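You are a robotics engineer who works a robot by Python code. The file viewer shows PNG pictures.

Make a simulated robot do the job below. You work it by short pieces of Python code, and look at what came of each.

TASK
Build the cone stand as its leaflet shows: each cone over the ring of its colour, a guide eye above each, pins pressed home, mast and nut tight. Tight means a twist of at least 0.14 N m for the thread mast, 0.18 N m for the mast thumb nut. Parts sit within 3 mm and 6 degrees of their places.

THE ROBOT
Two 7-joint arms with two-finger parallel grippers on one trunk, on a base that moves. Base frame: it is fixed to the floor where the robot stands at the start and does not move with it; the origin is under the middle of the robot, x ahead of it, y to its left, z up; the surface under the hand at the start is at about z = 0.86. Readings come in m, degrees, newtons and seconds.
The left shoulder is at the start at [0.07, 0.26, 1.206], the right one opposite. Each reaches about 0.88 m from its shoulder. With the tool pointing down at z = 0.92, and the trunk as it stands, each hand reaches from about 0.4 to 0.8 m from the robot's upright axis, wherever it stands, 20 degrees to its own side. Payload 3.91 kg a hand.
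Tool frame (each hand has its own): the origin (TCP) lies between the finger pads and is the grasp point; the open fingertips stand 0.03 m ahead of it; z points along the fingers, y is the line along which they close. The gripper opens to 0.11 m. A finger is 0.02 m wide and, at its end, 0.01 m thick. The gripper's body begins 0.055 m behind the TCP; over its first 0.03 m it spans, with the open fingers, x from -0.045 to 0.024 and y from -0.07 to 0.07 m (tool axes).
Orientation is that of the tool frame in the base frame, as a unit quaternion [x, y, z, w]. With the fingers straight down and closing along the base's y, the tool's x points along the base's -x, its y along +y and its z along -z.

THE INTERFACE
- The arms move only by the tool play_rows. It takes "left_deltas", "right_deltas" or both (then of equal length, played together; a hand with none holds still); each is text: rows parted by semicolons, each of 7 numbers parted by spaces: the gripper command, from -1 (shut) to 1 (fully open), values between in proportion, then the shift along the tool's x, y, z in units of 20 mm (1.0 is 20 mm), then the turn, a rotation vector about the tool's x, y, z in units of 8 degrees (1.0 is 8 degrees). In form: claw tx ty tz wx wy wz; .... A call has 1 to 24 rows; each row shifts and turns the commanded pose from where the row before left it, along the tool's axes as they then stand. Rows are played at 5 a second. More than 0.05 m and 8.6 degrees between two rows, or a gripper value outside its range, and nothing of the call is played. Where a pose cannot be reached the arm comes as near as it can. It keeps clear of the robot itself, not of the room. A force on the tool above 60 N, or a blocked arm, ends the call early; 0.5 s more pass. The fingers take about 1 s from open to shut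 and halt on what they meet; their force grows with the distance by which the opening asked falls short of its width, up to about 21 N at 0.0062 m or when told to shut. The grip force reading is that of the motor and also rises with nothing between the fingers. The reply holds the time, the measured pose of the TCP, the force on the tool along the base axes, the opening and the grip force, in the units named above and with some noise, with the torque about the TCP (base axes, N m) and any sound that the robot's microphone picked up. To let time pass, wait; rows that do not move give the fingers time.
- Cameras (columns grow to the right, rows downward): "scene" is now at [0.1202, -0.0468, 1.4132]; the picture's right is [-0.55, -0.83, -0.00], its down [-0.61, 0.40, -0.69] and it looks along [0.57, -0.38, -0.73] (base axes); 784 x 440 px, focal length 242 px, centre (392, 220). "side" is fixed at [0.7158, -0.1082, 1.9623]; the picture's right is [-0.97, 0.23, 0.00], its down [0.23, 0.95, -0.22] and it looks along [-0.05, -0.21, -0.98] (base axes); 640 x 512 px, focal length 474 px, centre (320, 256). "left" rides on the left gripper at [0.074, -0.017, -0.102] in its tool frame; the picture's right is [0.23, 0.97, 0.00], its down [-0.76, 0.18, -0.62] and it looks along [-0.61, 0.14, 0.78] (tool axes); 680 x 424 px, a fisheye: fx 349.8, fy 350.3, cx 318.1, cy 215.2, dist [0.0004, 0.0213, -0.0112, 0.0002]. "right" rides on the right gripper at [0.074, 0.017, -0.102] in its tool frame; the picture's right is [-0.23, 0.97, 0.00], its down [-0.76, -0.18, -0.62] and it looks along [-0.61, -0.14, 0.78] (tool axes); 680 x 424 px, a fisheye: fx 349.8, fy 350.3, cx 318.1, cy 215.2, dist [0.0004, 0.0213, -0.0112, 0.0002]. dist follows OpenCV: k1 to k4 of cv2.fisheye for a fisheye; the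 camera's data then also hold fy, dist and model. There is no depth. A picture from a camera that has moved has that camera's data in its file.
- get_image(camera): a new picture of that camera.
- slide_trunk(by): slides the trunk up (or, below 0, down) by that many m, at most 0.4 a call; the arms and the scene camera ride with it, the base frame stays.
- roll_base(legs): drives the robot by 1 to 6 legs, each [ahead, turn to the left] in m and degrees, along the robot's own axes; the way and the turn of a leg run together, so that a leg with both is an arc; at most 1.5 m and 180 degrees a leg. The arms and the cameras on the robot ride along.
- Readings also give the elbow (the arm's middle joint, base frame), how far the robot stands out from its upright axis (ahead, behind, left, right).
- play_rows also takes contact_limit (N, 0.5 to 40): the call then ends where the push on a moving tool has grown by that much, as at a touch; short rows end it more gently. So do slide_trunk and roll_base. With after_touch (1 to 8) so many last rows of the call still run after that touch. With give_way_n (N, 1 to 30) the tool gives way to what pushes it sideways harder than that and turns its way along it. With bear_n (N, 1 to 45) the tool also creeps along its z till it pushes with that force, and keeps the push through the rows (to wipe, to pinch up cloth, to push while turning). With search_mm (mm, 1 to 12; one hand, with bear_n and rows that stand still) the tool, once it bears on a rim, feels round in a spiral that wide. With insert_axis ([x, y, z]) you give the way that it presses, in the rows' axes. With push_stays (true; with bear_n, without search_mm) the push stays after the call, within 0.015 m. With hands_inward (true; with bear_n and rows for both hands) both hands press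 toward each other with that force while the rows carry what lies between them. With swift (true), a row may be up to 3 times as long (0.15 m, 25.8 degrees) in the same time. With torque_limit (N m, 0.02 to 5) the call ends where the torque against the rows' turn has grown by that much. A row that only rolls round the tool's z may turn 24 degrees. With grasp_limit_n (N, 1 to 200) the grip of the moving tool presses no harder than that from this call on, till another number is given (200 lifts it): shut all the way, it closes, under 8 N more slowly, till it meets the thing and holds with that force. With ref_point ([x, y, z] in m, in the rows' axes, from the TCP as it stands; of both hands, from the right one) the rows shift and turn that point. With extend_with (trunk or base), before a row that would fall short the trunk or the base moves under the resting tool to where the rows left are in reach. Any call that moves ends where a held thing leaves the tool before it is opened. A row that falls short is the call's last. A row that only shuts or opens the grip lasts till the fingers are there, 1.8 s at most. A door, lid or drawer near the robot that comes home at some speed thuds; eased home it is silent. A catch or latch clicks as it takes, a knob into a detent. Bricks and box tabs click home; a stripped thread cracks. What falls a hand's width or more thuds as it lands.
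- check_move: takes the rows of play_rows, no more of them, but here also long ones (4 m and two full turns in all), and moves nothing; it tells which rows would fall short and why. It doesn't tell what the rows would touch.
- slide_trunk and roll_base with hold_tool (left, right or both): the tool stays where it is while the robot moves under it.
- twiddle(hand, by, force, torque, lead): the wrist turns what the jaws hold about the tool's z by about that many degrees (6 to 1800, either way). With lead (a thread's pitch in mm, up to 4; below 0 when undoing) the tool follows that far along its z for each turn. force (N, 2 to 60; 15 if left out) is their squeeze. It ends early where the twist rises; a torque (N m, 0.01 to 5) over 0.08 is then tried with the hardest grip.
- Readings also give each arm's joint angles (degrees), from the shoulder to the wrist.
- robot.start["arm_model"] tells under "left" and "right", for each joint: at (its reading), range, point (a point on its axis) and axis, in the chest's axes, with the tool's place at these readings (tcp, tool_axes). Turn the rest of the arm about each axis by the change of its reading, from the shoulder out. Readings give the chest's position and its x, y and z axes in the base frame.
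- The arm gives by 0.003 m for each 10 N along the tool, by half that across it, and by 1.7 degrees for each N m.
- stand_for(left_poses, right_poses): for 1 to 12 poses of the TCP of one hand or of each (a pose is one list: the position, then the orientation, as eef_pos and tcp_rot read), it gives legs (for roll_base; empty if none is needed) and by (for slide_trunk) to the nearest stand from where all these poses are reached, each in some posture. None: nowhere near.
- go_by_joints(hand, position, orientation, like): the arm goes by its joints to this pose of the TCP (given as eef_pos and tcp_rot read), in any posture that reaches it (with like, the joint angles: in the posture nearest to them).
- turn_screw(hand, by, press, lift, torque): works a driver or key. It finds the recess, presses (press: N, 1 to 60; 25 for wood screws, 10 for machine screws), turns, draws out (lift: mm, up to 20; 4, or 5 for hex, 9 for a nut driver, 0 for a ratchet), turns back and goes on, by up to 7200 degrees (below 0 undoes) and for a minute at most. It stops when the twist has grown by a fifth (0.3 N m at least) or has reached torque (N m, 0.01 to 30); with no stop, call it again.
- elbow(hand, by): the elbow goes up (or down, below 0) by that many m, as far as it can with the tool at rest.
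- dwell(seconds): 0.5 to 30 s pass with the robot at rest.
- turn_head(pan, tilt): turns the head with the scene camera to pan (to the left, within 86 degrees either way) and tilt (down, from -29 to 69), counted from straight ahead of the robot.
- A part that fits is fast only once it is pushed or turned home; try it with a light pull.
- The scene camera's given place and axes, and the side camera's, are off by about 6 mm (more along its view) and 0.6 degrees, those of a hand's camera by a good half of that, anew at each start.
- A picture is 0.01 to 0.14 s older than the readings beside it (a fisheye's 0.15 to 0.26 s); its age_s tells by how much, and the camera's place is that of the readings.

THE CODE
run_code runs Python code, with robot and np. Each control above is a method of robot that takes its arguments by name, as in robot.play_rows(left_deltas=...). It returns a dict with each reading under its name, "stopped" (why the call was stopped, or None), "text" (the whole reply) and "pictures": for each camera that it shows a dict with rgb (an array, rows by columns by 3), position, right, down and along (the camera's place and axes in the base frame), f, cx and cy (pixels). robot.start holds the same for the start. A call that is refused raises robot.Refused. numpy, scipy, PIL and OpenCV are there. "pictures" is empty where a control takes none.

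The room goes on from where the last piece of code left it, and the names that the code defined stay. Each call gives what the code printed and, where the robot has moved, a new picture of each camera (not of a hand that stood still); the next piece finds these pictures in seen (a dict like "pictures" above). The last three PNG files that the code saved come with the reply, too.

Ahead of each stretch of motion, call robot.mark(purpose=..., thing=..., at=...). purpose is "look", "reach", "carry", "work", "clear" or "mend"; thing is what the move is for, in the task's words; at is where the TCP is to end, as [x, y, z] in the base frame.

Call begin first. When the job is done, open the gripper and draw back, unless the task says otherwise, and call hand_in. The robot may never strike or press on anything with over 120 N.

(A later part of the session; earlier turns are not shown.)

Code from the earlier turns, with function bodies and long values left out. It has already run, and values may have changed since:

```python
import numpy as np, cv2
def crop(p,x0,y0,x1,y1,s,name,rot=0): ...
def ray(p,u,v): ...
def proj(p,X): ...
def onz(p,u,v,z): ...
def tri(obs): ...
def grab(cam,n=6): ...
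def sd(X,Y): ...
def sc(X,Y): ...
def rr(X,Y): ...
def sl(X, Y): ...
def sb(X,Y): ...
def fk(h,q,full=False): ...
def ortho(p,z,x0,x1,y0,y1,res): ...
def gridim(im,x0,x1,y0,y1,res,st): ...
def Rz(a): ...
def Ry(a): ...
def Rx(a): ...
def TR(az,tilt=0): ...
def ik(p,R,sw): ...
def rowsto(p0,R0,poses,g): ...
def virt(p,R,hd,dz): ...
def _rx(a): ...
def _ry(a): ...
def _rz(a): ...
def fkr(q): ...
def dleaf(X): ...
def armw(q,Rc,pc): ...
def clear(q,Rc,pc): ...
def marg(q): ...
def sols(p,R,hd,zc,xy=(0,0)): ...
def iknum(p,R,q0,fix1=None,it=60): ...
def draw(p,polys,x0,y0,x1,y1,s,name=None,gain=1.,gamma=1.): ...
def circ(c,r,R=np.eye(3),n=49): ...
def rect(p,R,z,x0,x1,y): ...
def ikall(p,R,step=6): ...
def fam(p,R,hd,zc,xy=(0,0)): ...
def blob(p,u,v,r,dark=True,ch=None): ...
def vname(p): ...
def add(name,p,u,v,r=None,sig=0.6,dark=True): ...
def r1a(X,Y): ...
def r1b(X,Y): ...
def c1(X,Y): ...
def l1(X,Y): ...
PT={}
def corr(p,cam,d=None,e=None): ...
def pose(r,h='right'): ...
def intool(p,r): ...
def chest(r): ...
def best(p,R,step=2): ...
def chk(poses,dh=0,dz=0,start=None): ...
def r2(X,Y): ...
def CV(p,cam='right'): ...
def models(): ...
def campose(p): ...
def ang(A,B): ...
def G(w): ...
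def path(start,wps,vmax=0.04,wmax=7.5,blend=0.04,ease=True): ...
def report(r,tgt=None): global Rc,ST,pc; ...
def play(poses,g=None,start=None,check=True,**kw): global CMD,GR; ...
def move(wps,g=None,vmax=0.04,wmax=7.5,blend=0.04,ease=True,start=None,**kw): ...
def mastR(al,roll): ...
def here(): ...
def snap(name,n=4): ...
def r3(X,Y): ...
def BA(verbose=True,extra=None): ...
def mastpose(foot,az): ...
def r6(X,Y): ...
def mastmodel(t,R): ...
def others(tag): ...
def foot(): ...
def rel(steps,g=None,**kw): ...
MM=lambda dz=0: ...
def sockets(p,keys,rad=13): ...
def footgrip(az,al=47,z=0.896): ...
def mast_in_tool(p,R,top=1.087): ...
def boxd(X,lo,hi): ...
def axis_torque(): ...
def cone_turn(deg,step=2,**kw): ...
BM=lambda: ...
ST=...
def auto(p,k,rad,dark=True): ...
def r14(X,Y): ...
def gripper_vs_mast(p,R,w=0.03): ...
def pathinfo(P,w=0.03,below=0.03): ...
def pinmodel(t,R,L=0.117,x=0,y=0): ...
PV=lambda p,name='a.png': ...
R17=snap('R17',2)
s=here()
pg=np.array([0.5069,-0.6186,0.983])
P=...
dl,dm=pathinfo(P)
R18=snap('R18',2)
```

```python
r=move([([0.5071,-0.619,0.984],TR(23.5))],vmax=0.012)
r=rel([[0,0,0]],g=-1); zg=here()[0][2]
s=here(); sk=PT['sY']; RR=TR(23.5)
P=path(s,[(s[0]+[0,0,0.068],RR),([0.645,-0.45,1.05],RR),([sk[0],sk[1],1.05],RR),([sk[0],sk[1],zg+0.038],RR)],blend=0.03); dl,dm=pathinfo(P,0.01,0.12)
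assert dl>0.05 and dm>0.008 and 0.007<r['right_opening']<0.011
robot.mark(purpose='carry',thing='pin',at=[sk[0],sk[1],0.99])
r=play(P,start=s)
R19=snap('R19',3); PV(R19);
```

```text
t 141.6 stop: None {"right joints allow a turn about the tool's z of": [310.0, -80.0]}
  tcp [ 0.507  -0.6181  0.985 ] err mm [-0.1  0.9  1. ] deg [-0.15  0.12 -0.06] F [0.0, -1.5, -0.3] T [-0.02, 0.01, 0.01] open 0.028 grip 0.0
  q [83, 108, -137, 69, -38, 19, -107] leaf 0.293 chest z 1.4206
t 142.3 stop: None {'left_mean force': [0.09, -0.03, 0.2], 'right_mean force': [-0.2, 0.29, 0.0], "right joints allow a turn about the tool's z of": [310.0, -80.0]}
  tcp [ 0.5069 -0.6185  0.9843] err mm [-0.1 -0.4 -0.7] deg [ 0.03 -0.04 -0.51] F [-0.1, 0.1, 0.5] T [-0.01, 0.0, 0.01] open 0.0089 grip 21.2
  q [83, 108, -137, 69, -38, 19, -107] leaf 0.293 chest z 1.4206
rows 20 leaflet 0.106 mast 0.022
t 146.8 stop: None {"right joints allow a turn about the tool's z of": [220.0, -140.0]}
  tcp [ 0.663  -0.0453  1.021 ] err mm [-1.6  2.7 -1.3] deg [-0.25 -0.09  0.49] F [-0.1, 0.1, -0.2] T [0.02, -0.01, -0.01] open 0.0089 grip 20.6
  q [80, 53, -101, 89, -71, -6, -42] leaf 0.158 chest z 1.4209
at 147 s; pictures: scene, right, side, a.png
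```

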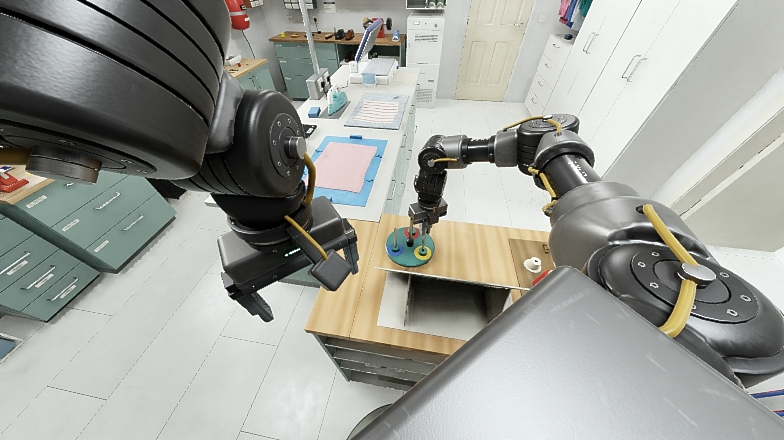

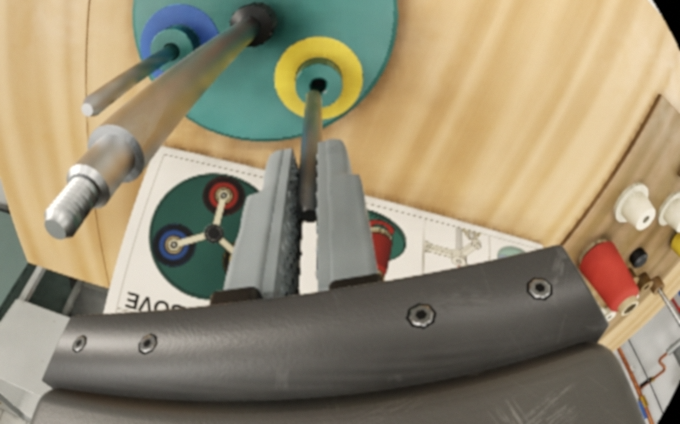

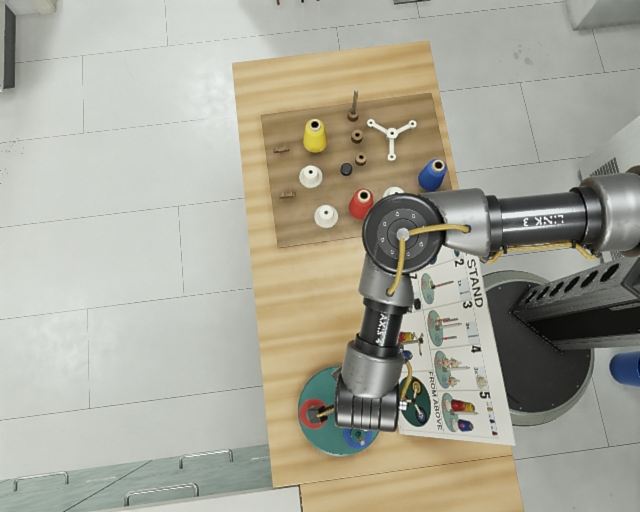

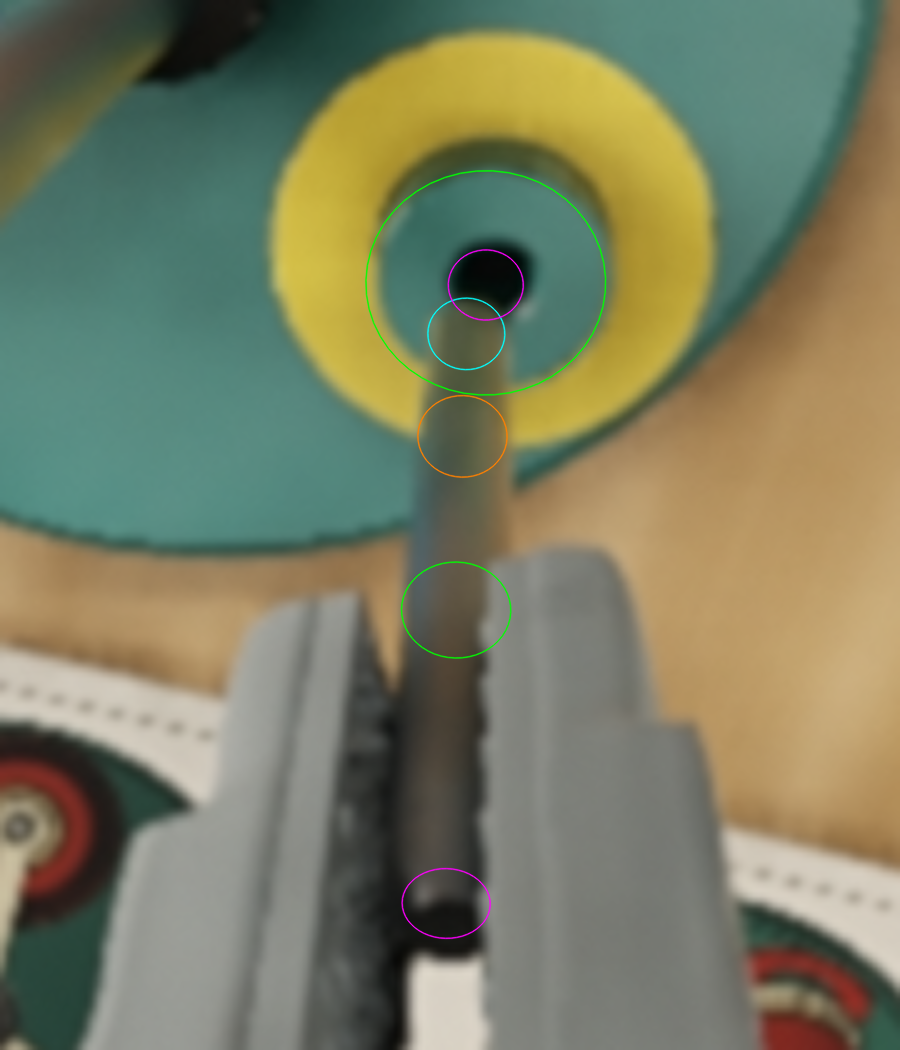

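```python
def delta(p,X,Y,z,tip,x0=220,y0=30,sc=5):
    t,R=p['tcp']; w=onz(CV(p),x0+X/sc,y0+Y/sc,z); d=w-(t+R@np.array(tip)); print('target',w,'delta mm',np.round(d*1e3,1)); return d
d=delta(R19,493,279,0.8896,[-0.0008,0.0003,0.1165])
r=rel([[d[0]*.6,d[1]*.6,-0.003],[d[0]*.4,d[1]*.4,-0.003]]+[[0,0,-0.003]]*11,contact_limit=6)
R19b=snap('R19b',2); PV(R19b);
```

```text
target [ 0.6657 -0.0488  0.8896] delta mm [  3.1  -2.4 -14.9]
t 149.8 stop: stopped in row 12 (right hand): the force on the tool changed by as much as was asked; the commanded pose now lies on the row's line, as far along as the tool got {"right joints allow a turn about the tool's z of": [220.0, -140.0], 'heard': 'snap', 'stopped in row 12 (right hand)': "the force on the tool changed by as much as was asked; the commanded pose now lies on the row's line, as far along as the tool got"}
  tcp [ 0.6658 -0.0487  0.9908] err mm [-0.3 -1.   8.8] deg [0.38 0.32 0.13] F [-2.4, 2.4, 0.4] T [0.06, 0.06, 0.0] open 0.0089 grip 20.8
  q [76, 52, -102, 84, -67, -6, -46] leaf 0.148 chest z 1.4202
at 150 s; pictures: scene, right, side, a.png
```

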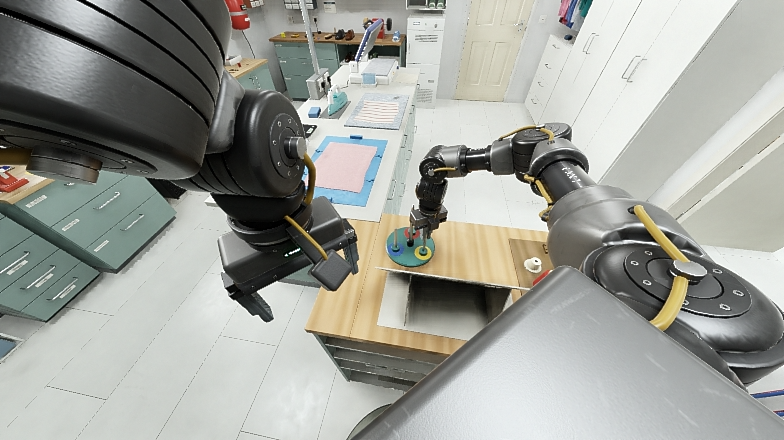

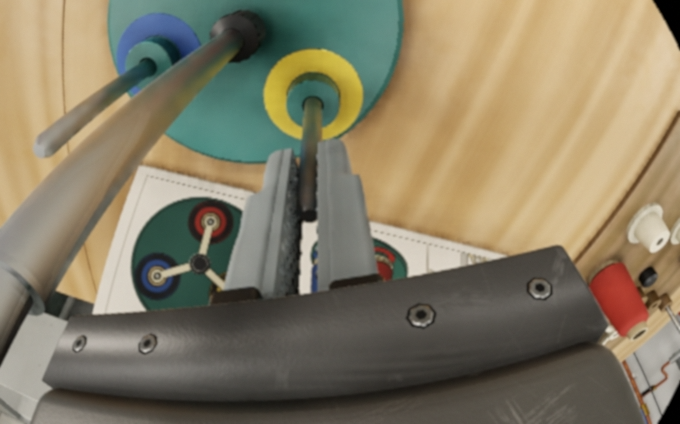

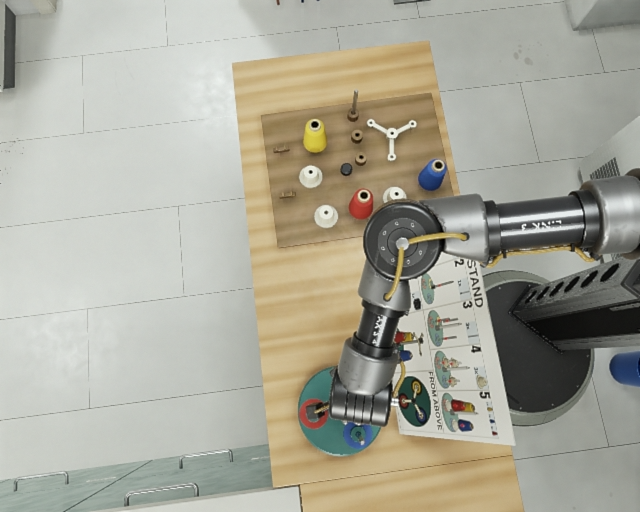

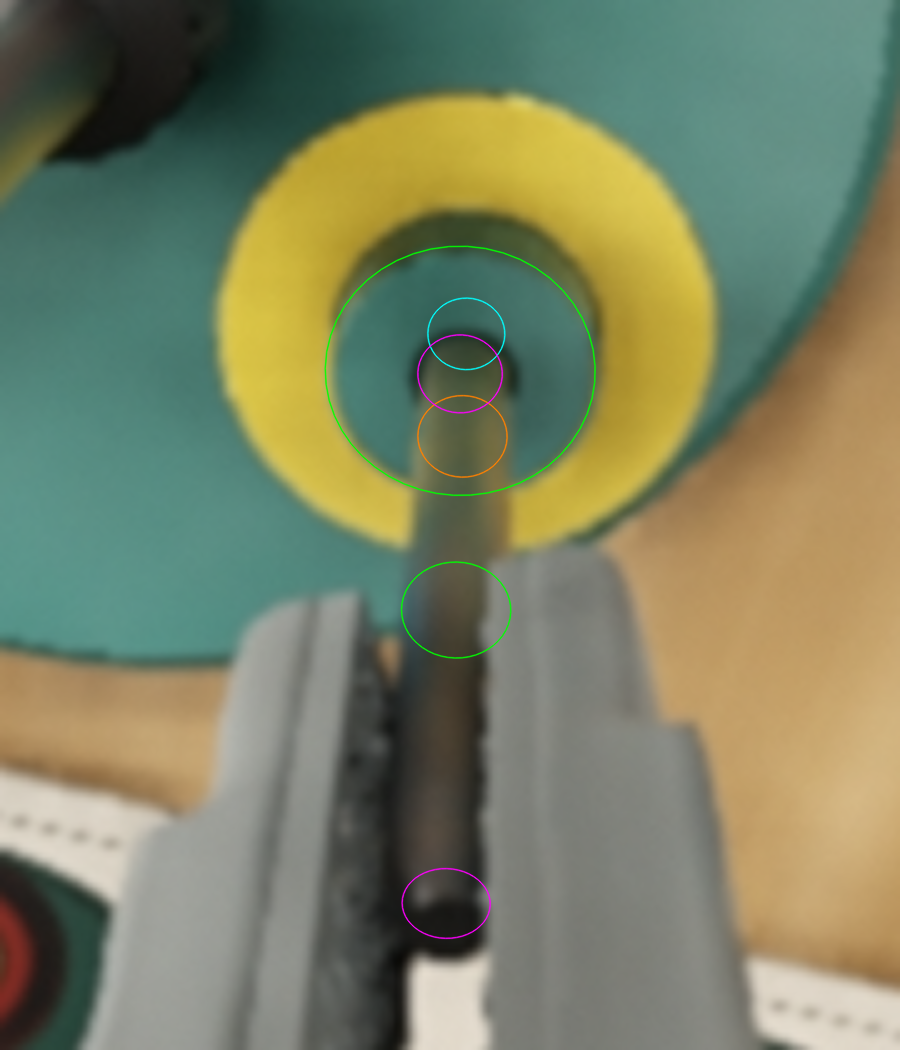

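```python
def press_pull():
    robot.mark(purpose='work',thing='pin',at=here()[0].tolist()); F=ST['right_wrist_force']; z0=here()[0][2]
    r=rel([[F[0]*7e-5,F[1]*7e-5,-0.0023]]*3+[[0,0,0]]*2); f1=r['right_mean force'][2]
    r=rel([[0,0,0.0029]]*3+[[0,0,0]]*2); f2=r['right_mean force'][2]
    return f1>8 and f2<-2 and abs(here()[0][2]-z0)<0.0012
assert press_pull()
robot.mark(purpose='clear',thing='pin',at=[0.65,-0.1,1.05])
r=rel([[0,0,-0.001]],g=G(0.028))
s=here(); pg=np.array([0.5018,-0.6779,0.984]); RR=TR(-6.5)
P=path(s,[(s[0]+[0,0,0.062],s[1]),(pg+[0,0,0.058],RR),(pg+[0,0,0.018],RR)],blend=0.02,vmax=0.044,wmax=8); dl,dm=pathinfo(P)
assert dl>0.05 and dm>0.008
robot.mark(purpose='reach',thing='pin',at=pg.tolist())
r=play(P,start=s)
r=move([(pg,RR)],vmax=0.012)
r=rel([[0,0,0]],g=-1); zg=here()[0][2]
s=here(); sk=PT['sR']
P=path(s,[(s[0]+[0,0,0.068],RR),([0.545,-0.56,1.05],RR),([0.66,-0.44,1.05],RR),([sk[0]+0.004,sk[1]-0.01,1.052],RR),([sk[0]+0.001,sk[1]-0.0015,zg+0.038],RR)],blend=0.03,vmax=0.043); dl,dm=pathinfo(P,0.01,0.12)
assert dl>0.05 and dm>0.008 and 0.007<r['right_opening']<0.011
robot.mark(purpose='carry',thing='pin',at=[sk[0],sk[1],0.99])
r=play(P,start=s)
R20=snap('R20',3); PV(R20);
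```

```text
t 150.8 stop: None {'left_mean force': [-0.32, 0.05, 0.28], 'right_mean force': [-0.09, 0.19, 14.02], "right joints allow a turn about the tool's z of": [220.0, -140.0]}
  tcp [ 0.6655 -0.0486  0.9895] err mm [ 0.2 -0.4  5.6] deg [-0.02 -0.5  -0.61] F [-0.8, -0.3, 14.4] T [-0.02, 0.15, -0.01] open 0.0089 grip 20.8
  q [76, 52, -102, 85, -66, -7, -45] leaf 0.148 chest z 1.4203
t 152.4 stop: None {'left_mean force': [-0.05, 0.13, -0.03], 'right_mean force': [0.37, 0.93, -3.29], "right joints allow a turn about the tool's z of": [220.0, -140.0], 'heard': 'pop'}
  tcp [ 0.6649 -0.049   0.9941] err mm [-0.6 -0.4 -4.1] deg [ 0.05 -0.07  0.09] F [0.0, 0.3, -0.1] T [0.05, -0.05, -0.02] open 0.009 grip 20.6
  q [76, 53, -101, 86, -67, -7, -44] leaf 0.149 chest z 1.4199
Traceback (most recent call last):
  File "code51", line 7, in <module>
    assert press_pull()
           ~~~~~~~~~~^^
AssertionError
at 152 s; pictures: scene, right, side
```

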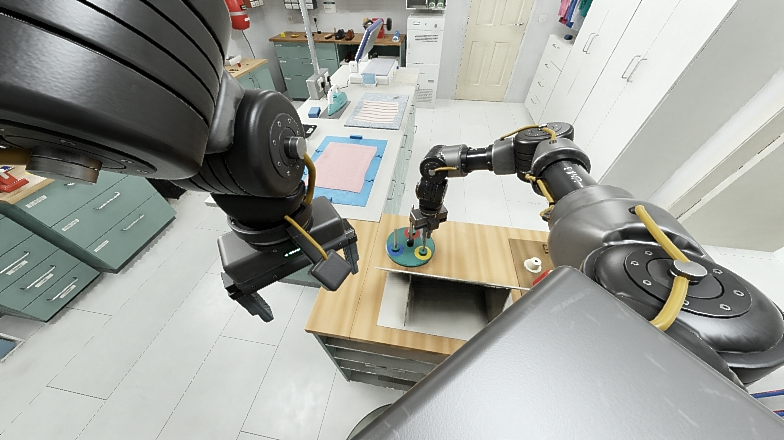

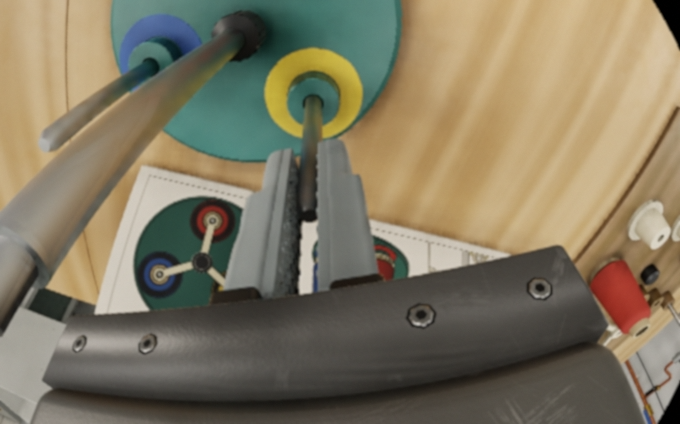

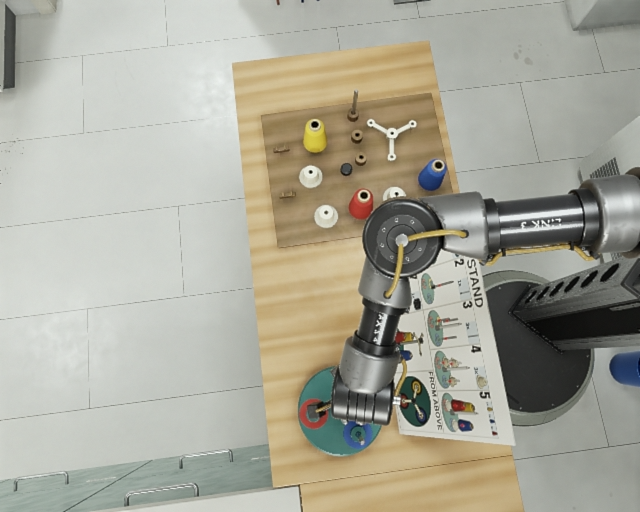

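```python
robot.mark(purpose='work',thing='pin',at=[0.6652,-0.0486,0.99])
r=rel([[0,0,0.005]]*3)
r=rel([[0,0,-0.003]]*9,contact_limit=10)
R19b=snap('R19b',2); PV(R19b);
```

```text
t 153.3 stop: None {"right joints allow a turn about the tool's z of": [220.0, -140.0]}
  tcp [ 0.6652 -0.0492  1.0071] err mm [ 0.3 -0.2 -2. ] deg [-0.43  0.47 -0.03] F [0.1, 0.0, 0.1] T [-0.03, 0.02, 0.02] open 0.009 grip 21.3
  q [78, 53, -101, 87, -69, -6, -44] leaf 0.156 chest z 1.4199
t 155.6 stop: stopped in row 9 (right hand): the force on the tool changed by as much as was asked; the commanded pose now lies on the row's line, as far along as the tool got {"right joints allow a turn about the tool's z of": [220.0, -140.0], 'heard': 'snap', 'stopped in row 9 (right hand)': "the force on the tool changed by as much as was asked; the commanded pose now lies on the row's line, as far along as the tool got"}
  tcp [ 0.6653 -0.0484  0.9905] err mm [ 0.1  0.8 10.5] deg [ 0.34 -0.15  0.03] F [0.8, 1.5, -1.1] T [-0.01, 0.01, 0.02] open 0.009 grip 21.1
  q [76, 52, -101, 85, -67, -7, -45] leaf 0.148 chest z 1.4197
at 156 s; pictures: scene, right, side, a.png
```

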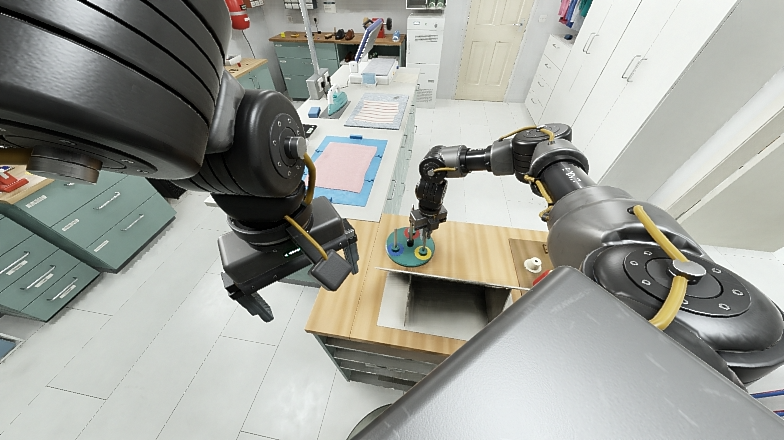

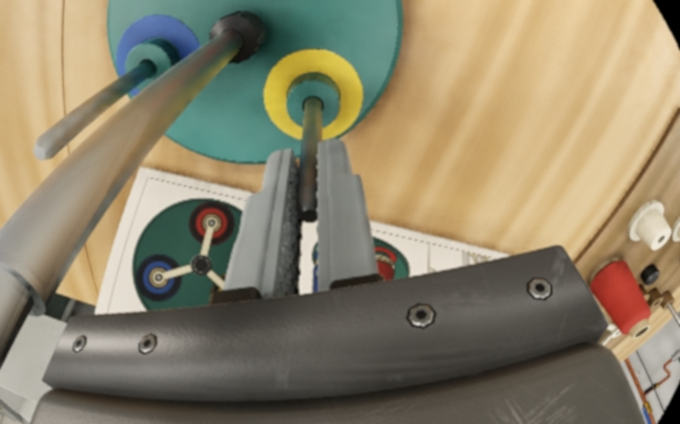

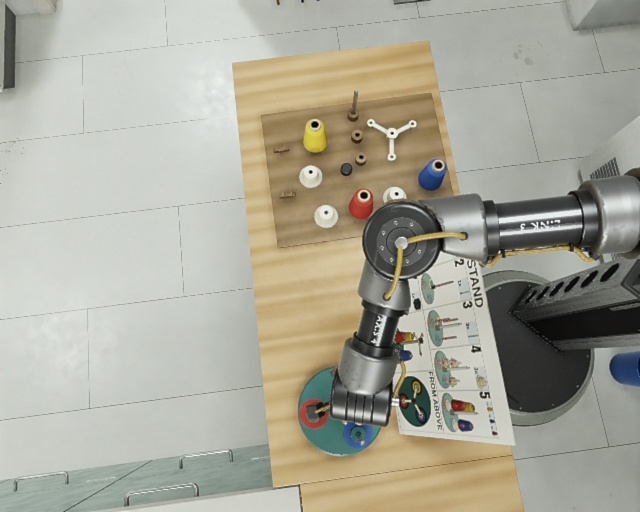

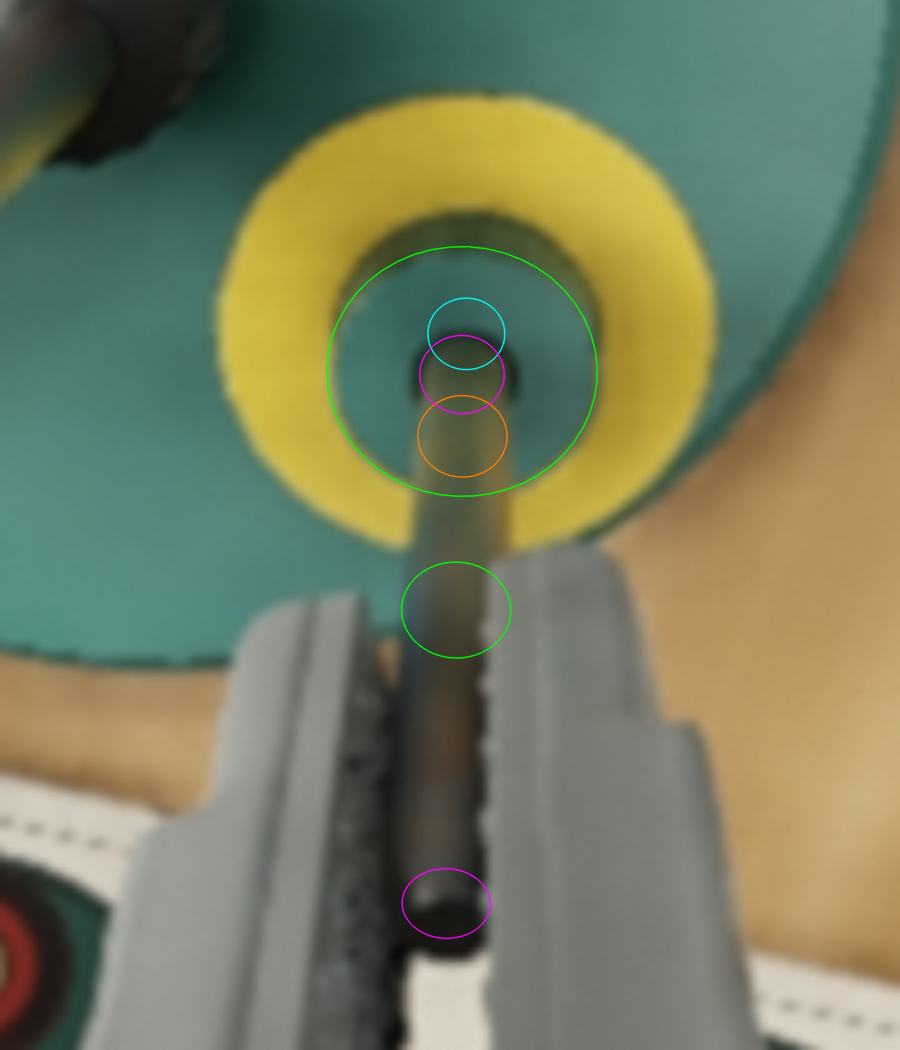

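```python
def press_pull(up=0.0006):
    robot.mark(purpose='work',thing='pin',at=here()[0].tolist()); F=ST['right_wrist_force']; z0=here()[0][2]
    r=rel([[F[0]*7e-5,F[1]*7e-5,-0.0023]]*3+[[0,0,0]]*2); f1=r['right_mean force'][2]
    r=rel([[0,0,0.0023+up/3]]*3+[[0,0,0]]*3); f2=r['right_mean force'][2]
    return f1>8 and f2<-1 and abs(here()[0][2]-z0)<0.0012 and 'heard' not in r
print(press_pull())
```

```text
t 156.7 stop: None {'left_mean force': [-0.17, 0.2, -0.13], 'right_mean force': [0.18, -1.56, 15.79], "right joints allow a turn about the tool's z of": [220.0, -140.0]}
  tcp [ 0.6651 -0.0481  0.9906] err mm [-0.4  0.   6.9] deg [-0.06 -0.11 -0.01] F [1.4, -1.4, 17.3] T [-0.07, 0.1, -0.02] open 0.009 grip 21.3
  q [76, 52, -101, 84, -67, -7, -45] leaf 0.146 chest z 1.4212
t 158.0 stop: None {'left_mean force': [-0.33, 0.18, -0.05], 'right_mean force': [-2.46, 1.62, 0.12], "right joints allow a turn about the tool's z of": [220.0, -140.0]}
  tcp [ 0.6654 -0.0488  0.9908] err mm [ 0.3 -0.7 -7.3] deg [0.07 0.2  0.15] F [-1.3, 1.6, 0.1] T [0.09, 0.09, 0.01] open 0.009 grip 21.2
  q [76, 52, -101, 85, -67, -6, -45] leaf 0.147 chest z 1.42
False
at 158 s; pictures: scene, side
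```

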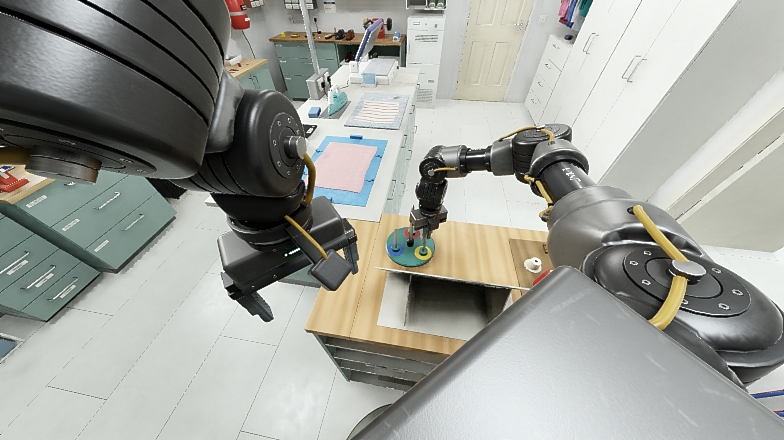

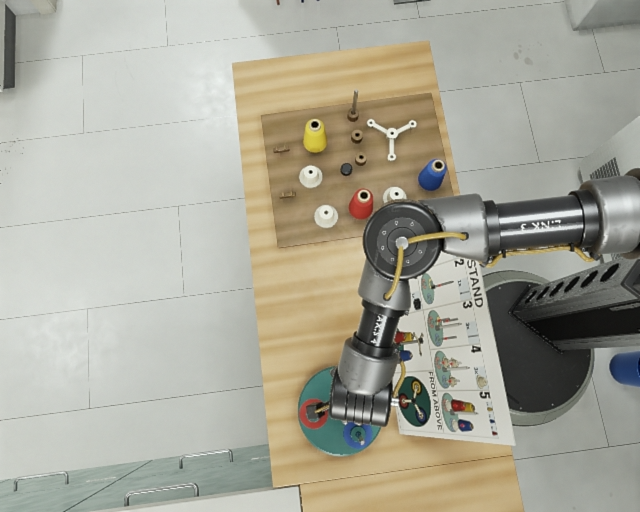

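```python
r=rel([[0,0,0.0008]]+[[0,0,0]]*3)
```

```text
t 159.0 stop: None {'left_mean force': [-0.12, -0.11, -0.02], 'right_mean force': [-1.24, 1.47, -2.29], "right joints allow a turn about the tool's z of": [220.0, -140.0]}
  tcp [ 0.6653 -0.0487  0.9908] err mm [-0.1  0.1 -0.8] deg [-0.07 -0.04 -0.08] F [-1.3, 1.5, -1.4] T [0.05, 0.09, 0.02] open 0.009 grip 21.2
  q [76, 52, -101, 85, -67, -7, -45] leaf 0.147 chest z 1.4214
at 159 s; pictures: scene, side
```

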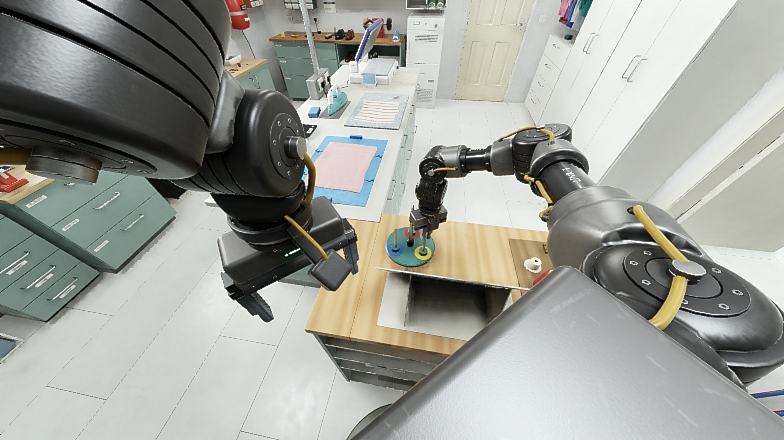

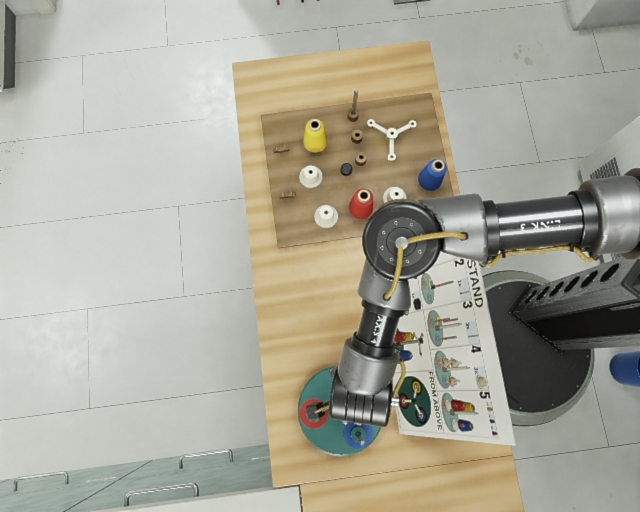

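```python
robot.mark(purpose='clear',thing='pin',at=[0.65,-0.1,1.05])
r=rel([[0,0,-0.0012]],g=G(0.028)); assert 'heard' not in r
s=here(); pg=np.array([0.5018,-0.6779,0.984]); RR=TR(-6.5)
P=path(s,[(s[0]+[0,0,0.062],s[1]),(pg+[0,0,0.058],RR),(pg+[0,0,0.018],RR)],blend=0.02,vmax=0.044,wmax=8); dl,dm=pathinfo(P)
assert dl>0.05 and dm>0.008
robot.mark(purpose='reach',thing='pin',at=pg.tolist())
r=play(P,start=s)
r=move([(pg,RR)],vmax=0.012)
r=rel([[0,0,0]],g=-1); zg=here()[0][2]
s=here(); sk=PT['sR']
P=path(s,[(s[0]+[0,0,0.068],RR),([0.545,-0.56,1.05],RR),([0.66,-0.44,1.05],RR),([sk[0]+0.004,sk[1]-0.01,1.052],RR),([sk[0]+0.001,sk[1]-0.0015,zg+0.038],RR)],blend=0.03,vmax=0.043); dl,dm=pathinfo(P,0.01,0.12)
assert dl>0.05 and dm>0.008 and 0.007<r['right_opening']<0.011
robot.mark(purpose='carry',thing='pin',at=[sk[0],sk[1],0.99])
r=play(P,start=s)
R20=snap('R20',3); PV(R20);
```

```text
t 159.7 stop: None {"right joints allow a turn about the tool's z of": [220.0, -140.0]}
  tcp [ 0.6672 -0.0483  0.9908] err mm [1.8 0.4 1.2] deg [-0.02  0.01 -0.  ] F [0.2, 0.2, 0.2] T [0.01, 0.01, -0.02] open 0.028 grip 0.0
  q [76, 52, -101, 84, -67, -6, -45] leaf 0.148 chest z 1.4214
rows 19 leaflet 0.125 mast 0.020
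t 164.1 stop: None {"right joints allow a turn about the tool's z of": [320.0, -130.0]}
  tcp [ 0.5007 -0.6758  1.0039] err mm [-1.1  2.1  1.9] deg [-0.25 -0.29  0.08] F [0.9, 0.2, -0.2] T [0.0, 0.01, -0.03] open 0.028 grip 0.1
  q [90, 108, -143, 54, -43, 28, -88] leaf 0.294 chest z 1.4225
t 165.3 stop: None {"right joints allow a turn about the tool's z of": [310.0, -50.0]}
  tcp [ 0.5016 -0.6803  0.9818] err mm [-0.2 -2.4 -2.2] deg [0.14 0.26 0.29] F [0.6, 0.9, -0.2] T [-0.04, 0.01, 0.02] open 0.028 grip 0.0
  q [132, 111, -147, 24, -71, 9, -125] leaf 0.238 chest z 1.4206
t 166.1 stop: None {'left_mean force': [0.09, -0.06, 0.06], 'right_mean force': [0.29, -0.07, 0.04], "right joints allow a turn about the tool's z of": [310.0, -50.0]}
  tcp [ 0.5014 -0.6798  0.9818] err mm [-0.2  0.4  0. ] deg [-0.01  0.02 -0.55] F [-0.4, 0.2, -0.9] T [-0.01, 0.01, -0.01] open 0.0091 grip 20.5
  q [133, 111, -147, 24, -71, 9, -124] leaf 0.237 chest z 1.4193
rows 21 leaflet 0.164 mast 0.010
t 170.8 stop: None {"right joints allow a turn about the tool's z of": [210.0, -160.0]}
  tcp [ 0.7569 -0.0061  1.0188] err mm [-3.8  1.9 -1. ] deg [-0.04 -0.23  0.24] F [0.6, -0.4, 0.4] T [0.01, 0.01, -0.02] open 0.0091 grip 20.7
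  q [86, 38, -118, 57, -62, 13, -24] leaf 0.237 chest z 1.4202
at 171 s; pictures: scene, right, side, a.png
```

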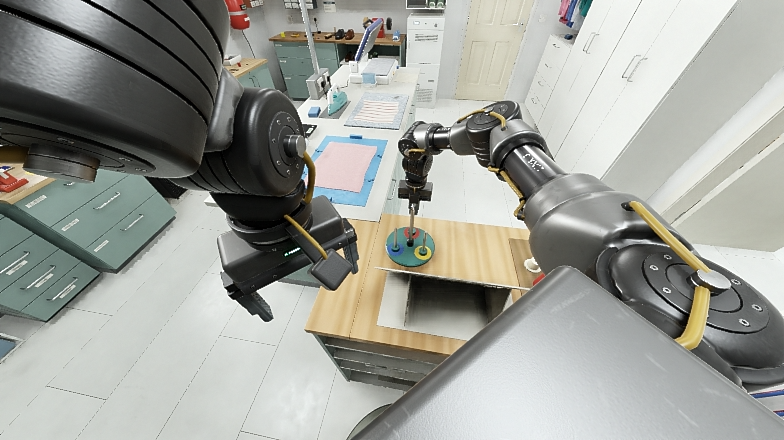

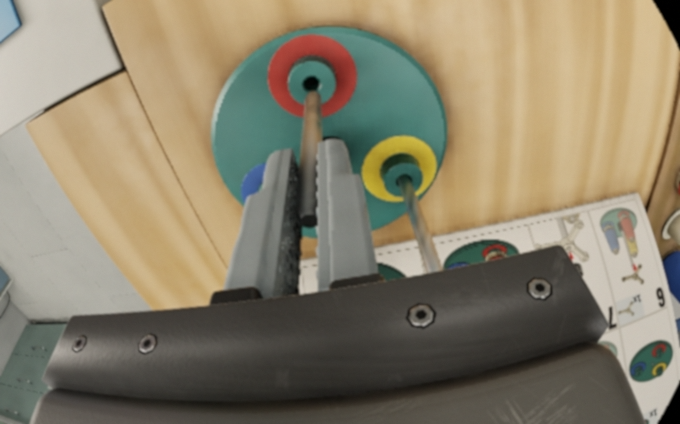

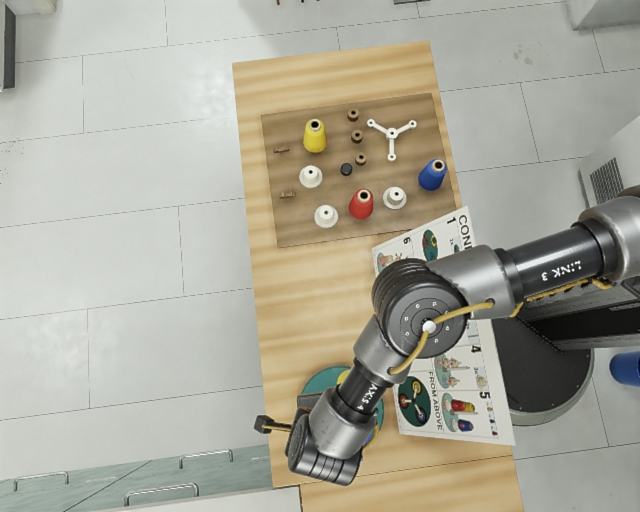

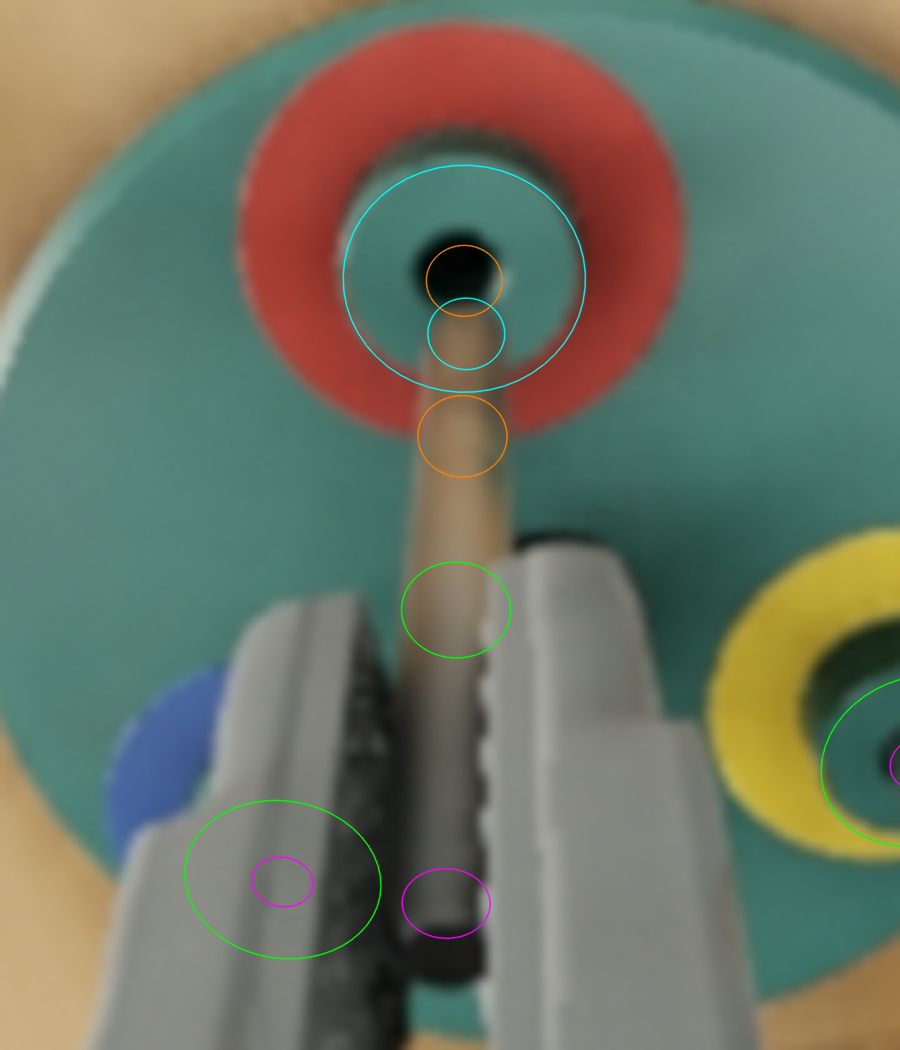

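```python
d=delta(R20,458,270,0.8896,[-0.0003,0.0002,0.114])
r=rel([[d[0]*.6,d[1]*.6,-0.003],[d[0]*.4,d[1]*.4,-0.003]]+[[0,0,-0.003]]*11,contact_limit=7)
R20b=snap('R20b',2); PV(R20b);
```

```text
target [ 0.7615 -0.0063  0.8896] delta mm [  4.4   0.1 -15.2]
t 173.0 stop: stopped in row 9 (right hand): the force on the tool changed by as much as was asked; the commanded pose now lies on the row's line, as far along as the tool got {"right joints allow a turn about the tool's z of": [220.0, -160.0], 'stopped in row 9 (right hand)': "the force on the tool changed by as much as was asked; the commanded pose now lies on the row's line, as far along as the tool got"}
  tcp [ 0.7633 -0.0087  1.004 ] err mm [ 2.  -2.7 24.2] deg [-0.08 -0.01 -0.  ] F [0.2, -0.7, 2.2] T [-0.11, -0.06, 0.0] open 0.0091 grip 21.1
  q [84, 36, -118, 52, -61, 15, -26] leaf 0.235 chest z 1.4196
at 173 s; pictures: scene, right, side, a.png
```

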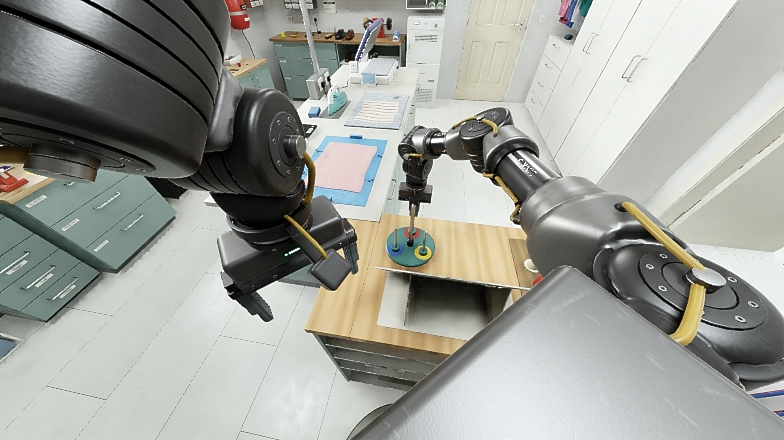

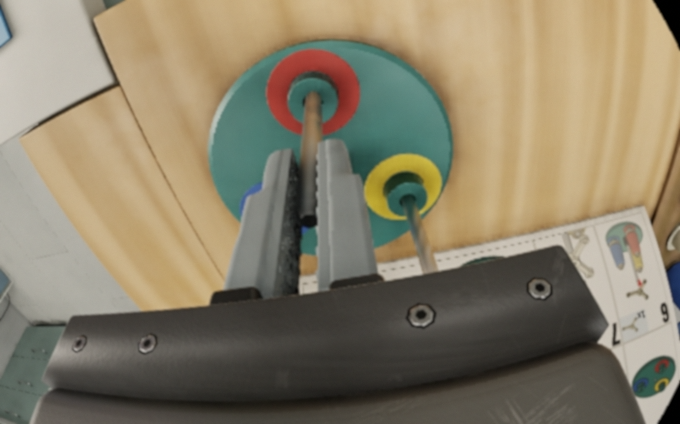

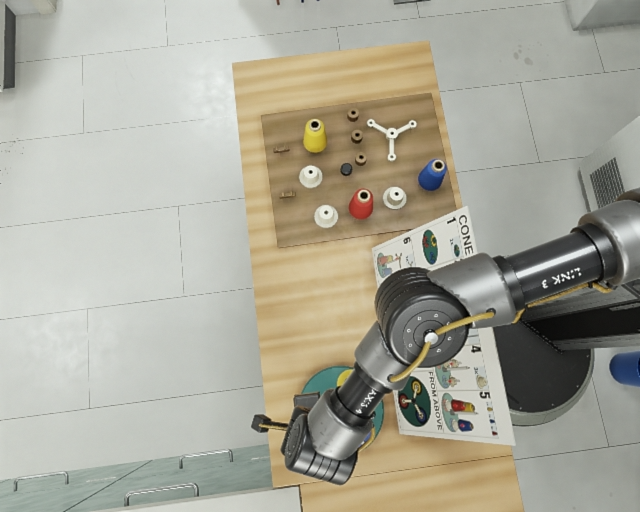

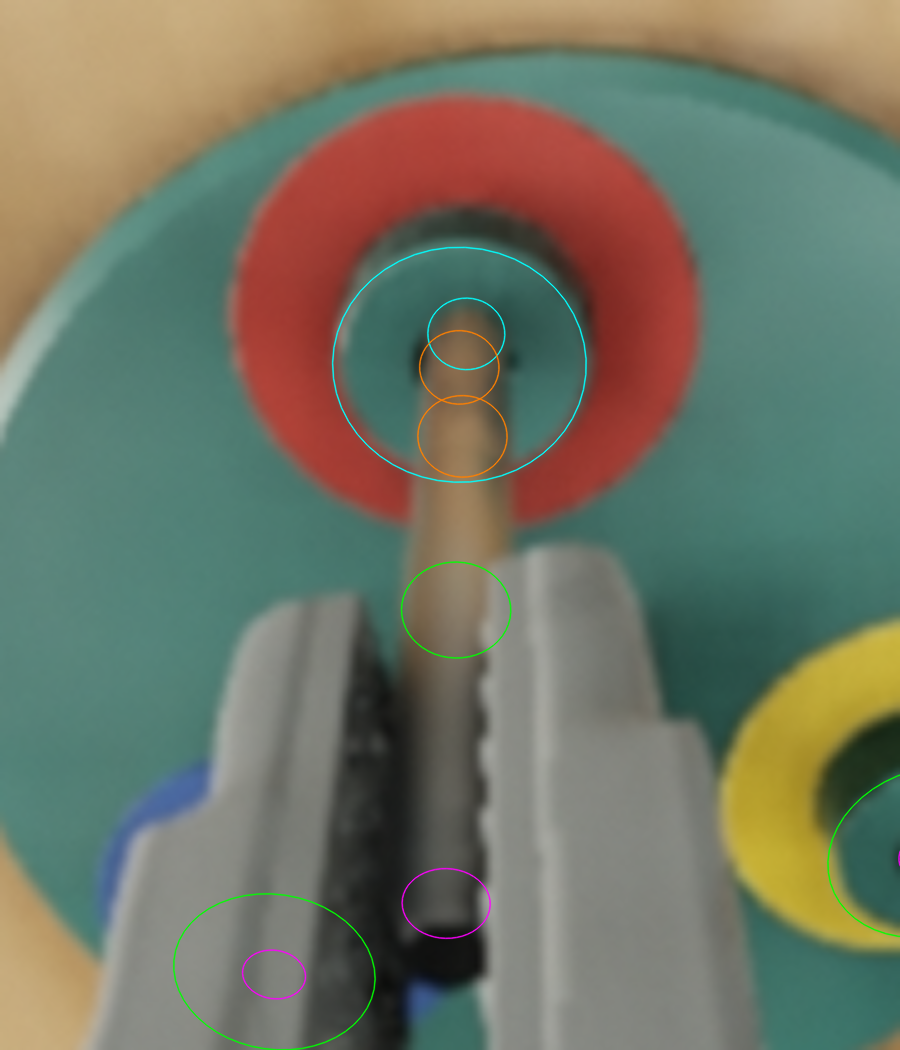

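```python
d=delta(R20b,466,358,0.8896,[-0.0003,0.0002,0.114])*0.9
r=rel([[d[0],d[1],0.0008],[0,0,-0.001]]+[[0,0,-0.0025]]*10,contact_limit=7)
R20b=snap('R20b',2); PV(R20b);
```

```text
target [ 0.7607 -0.0078  0.8896] delta mm [-2.8  1.3 -0.4]
t 175.7 stop: stopped in row 11 (right hand): the force on the tool changed by as much as was asked; the commanded pose now lies on the row's line, as far along as the tool got {"right joints allow a turn about the tool's z of": [230.0, -160.0], 'heard': 'snap', 'stopped in row 11 (right hand)': "the force on the tool changed by as much as was asked; the commanded pose now lies on the row's line, as far along as the tool got"}
  tcp [ 0.7613 -0.0062  0.9878] err mm [0.6 1.3 9. ] deg [-0.01  0.14 -0.02] F [0.4, -2.2, 0.5] T [-0.01, 0.04, -0.02] open 0.0091 grip 21.1
  q [82, 35, -118, 50, -60, 15, -26] leaf 0.226 chest z 1.4196
at 176 s; pictures: scene, right, side, a.png
```

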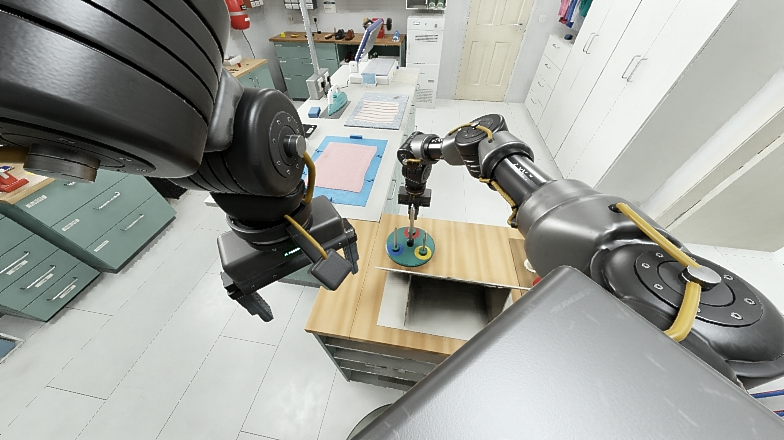

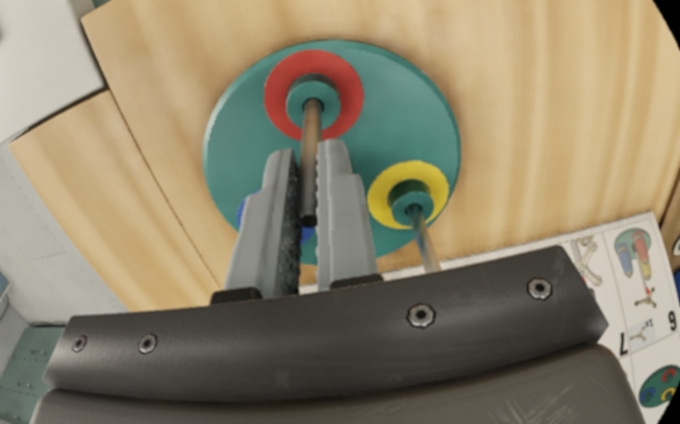

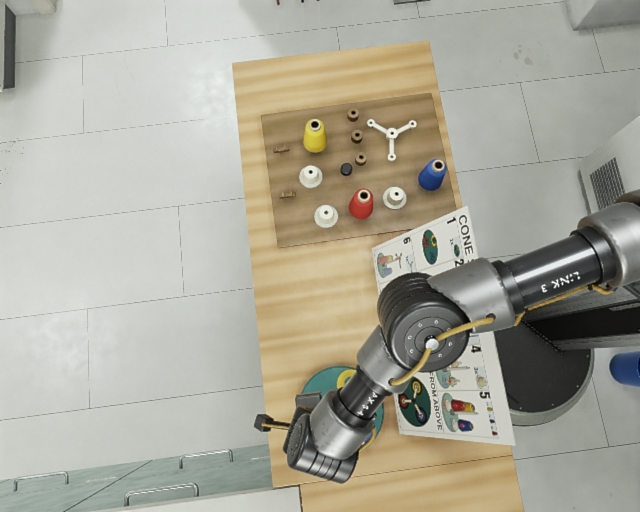

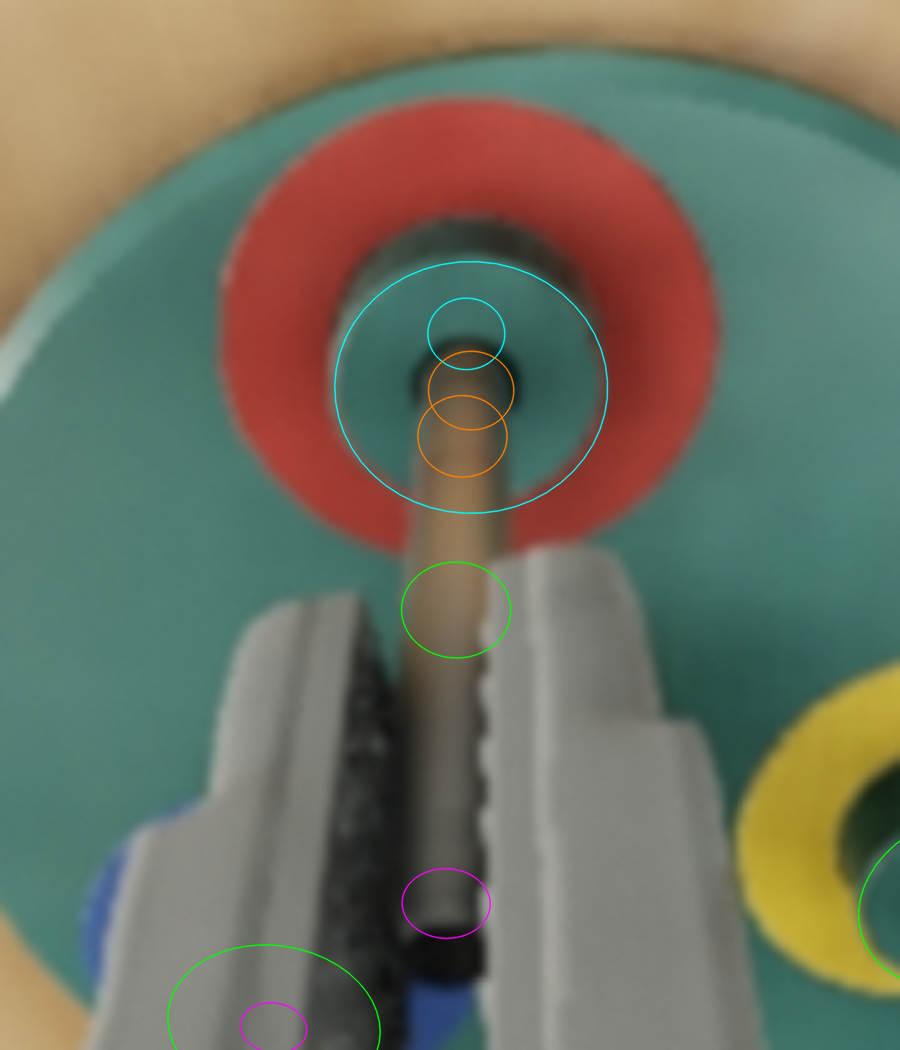

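```python
print(press_pull(0.001))
```

```text
t 176.7 stop: None {'left_mean force': [-0.03, 0.19, 0.11], 'right_mean force': [2.45, -2.17, 14.18], "right joints allow a turn about the tool's z of": [230.0, -160.0]}
  tcp [ 0.7611 -0.0066  0.9875] err mm [-0.4  0.1  6.6] deg [ 0.09 -0.1  -0.1 ] F [2.4, -2.3, 15.0] T [-0.05, 0.07, 0.03] open 0.0091 grip 21.3
  q [82, 35, -118, 50, -60, 15, -26] leaf 0.224 chest z 1.4187
t 178.0 stop: None {'left_mean force': [-0.48, 0.08, 0.02], 'right_mean force': [1.66, -0.37, -1.68], "right joints allow a turn about the tool's z of": [230.0, -160.0]}
  tcp [ 0.7609 -0.0065  0.9879] err mm [-0.1  0.1 -7.5] deg [0.01 0.14 0.11] F [1.8, 0.4, -0.6] T [0.02, -0.05, -0.04] open 0.0091 grip 20.7
  q [82, 36, -118, 51, -60, 14, -26] leaf 0.226 chest z 1.4192
True
at 178 s; pictures: scene, side
```

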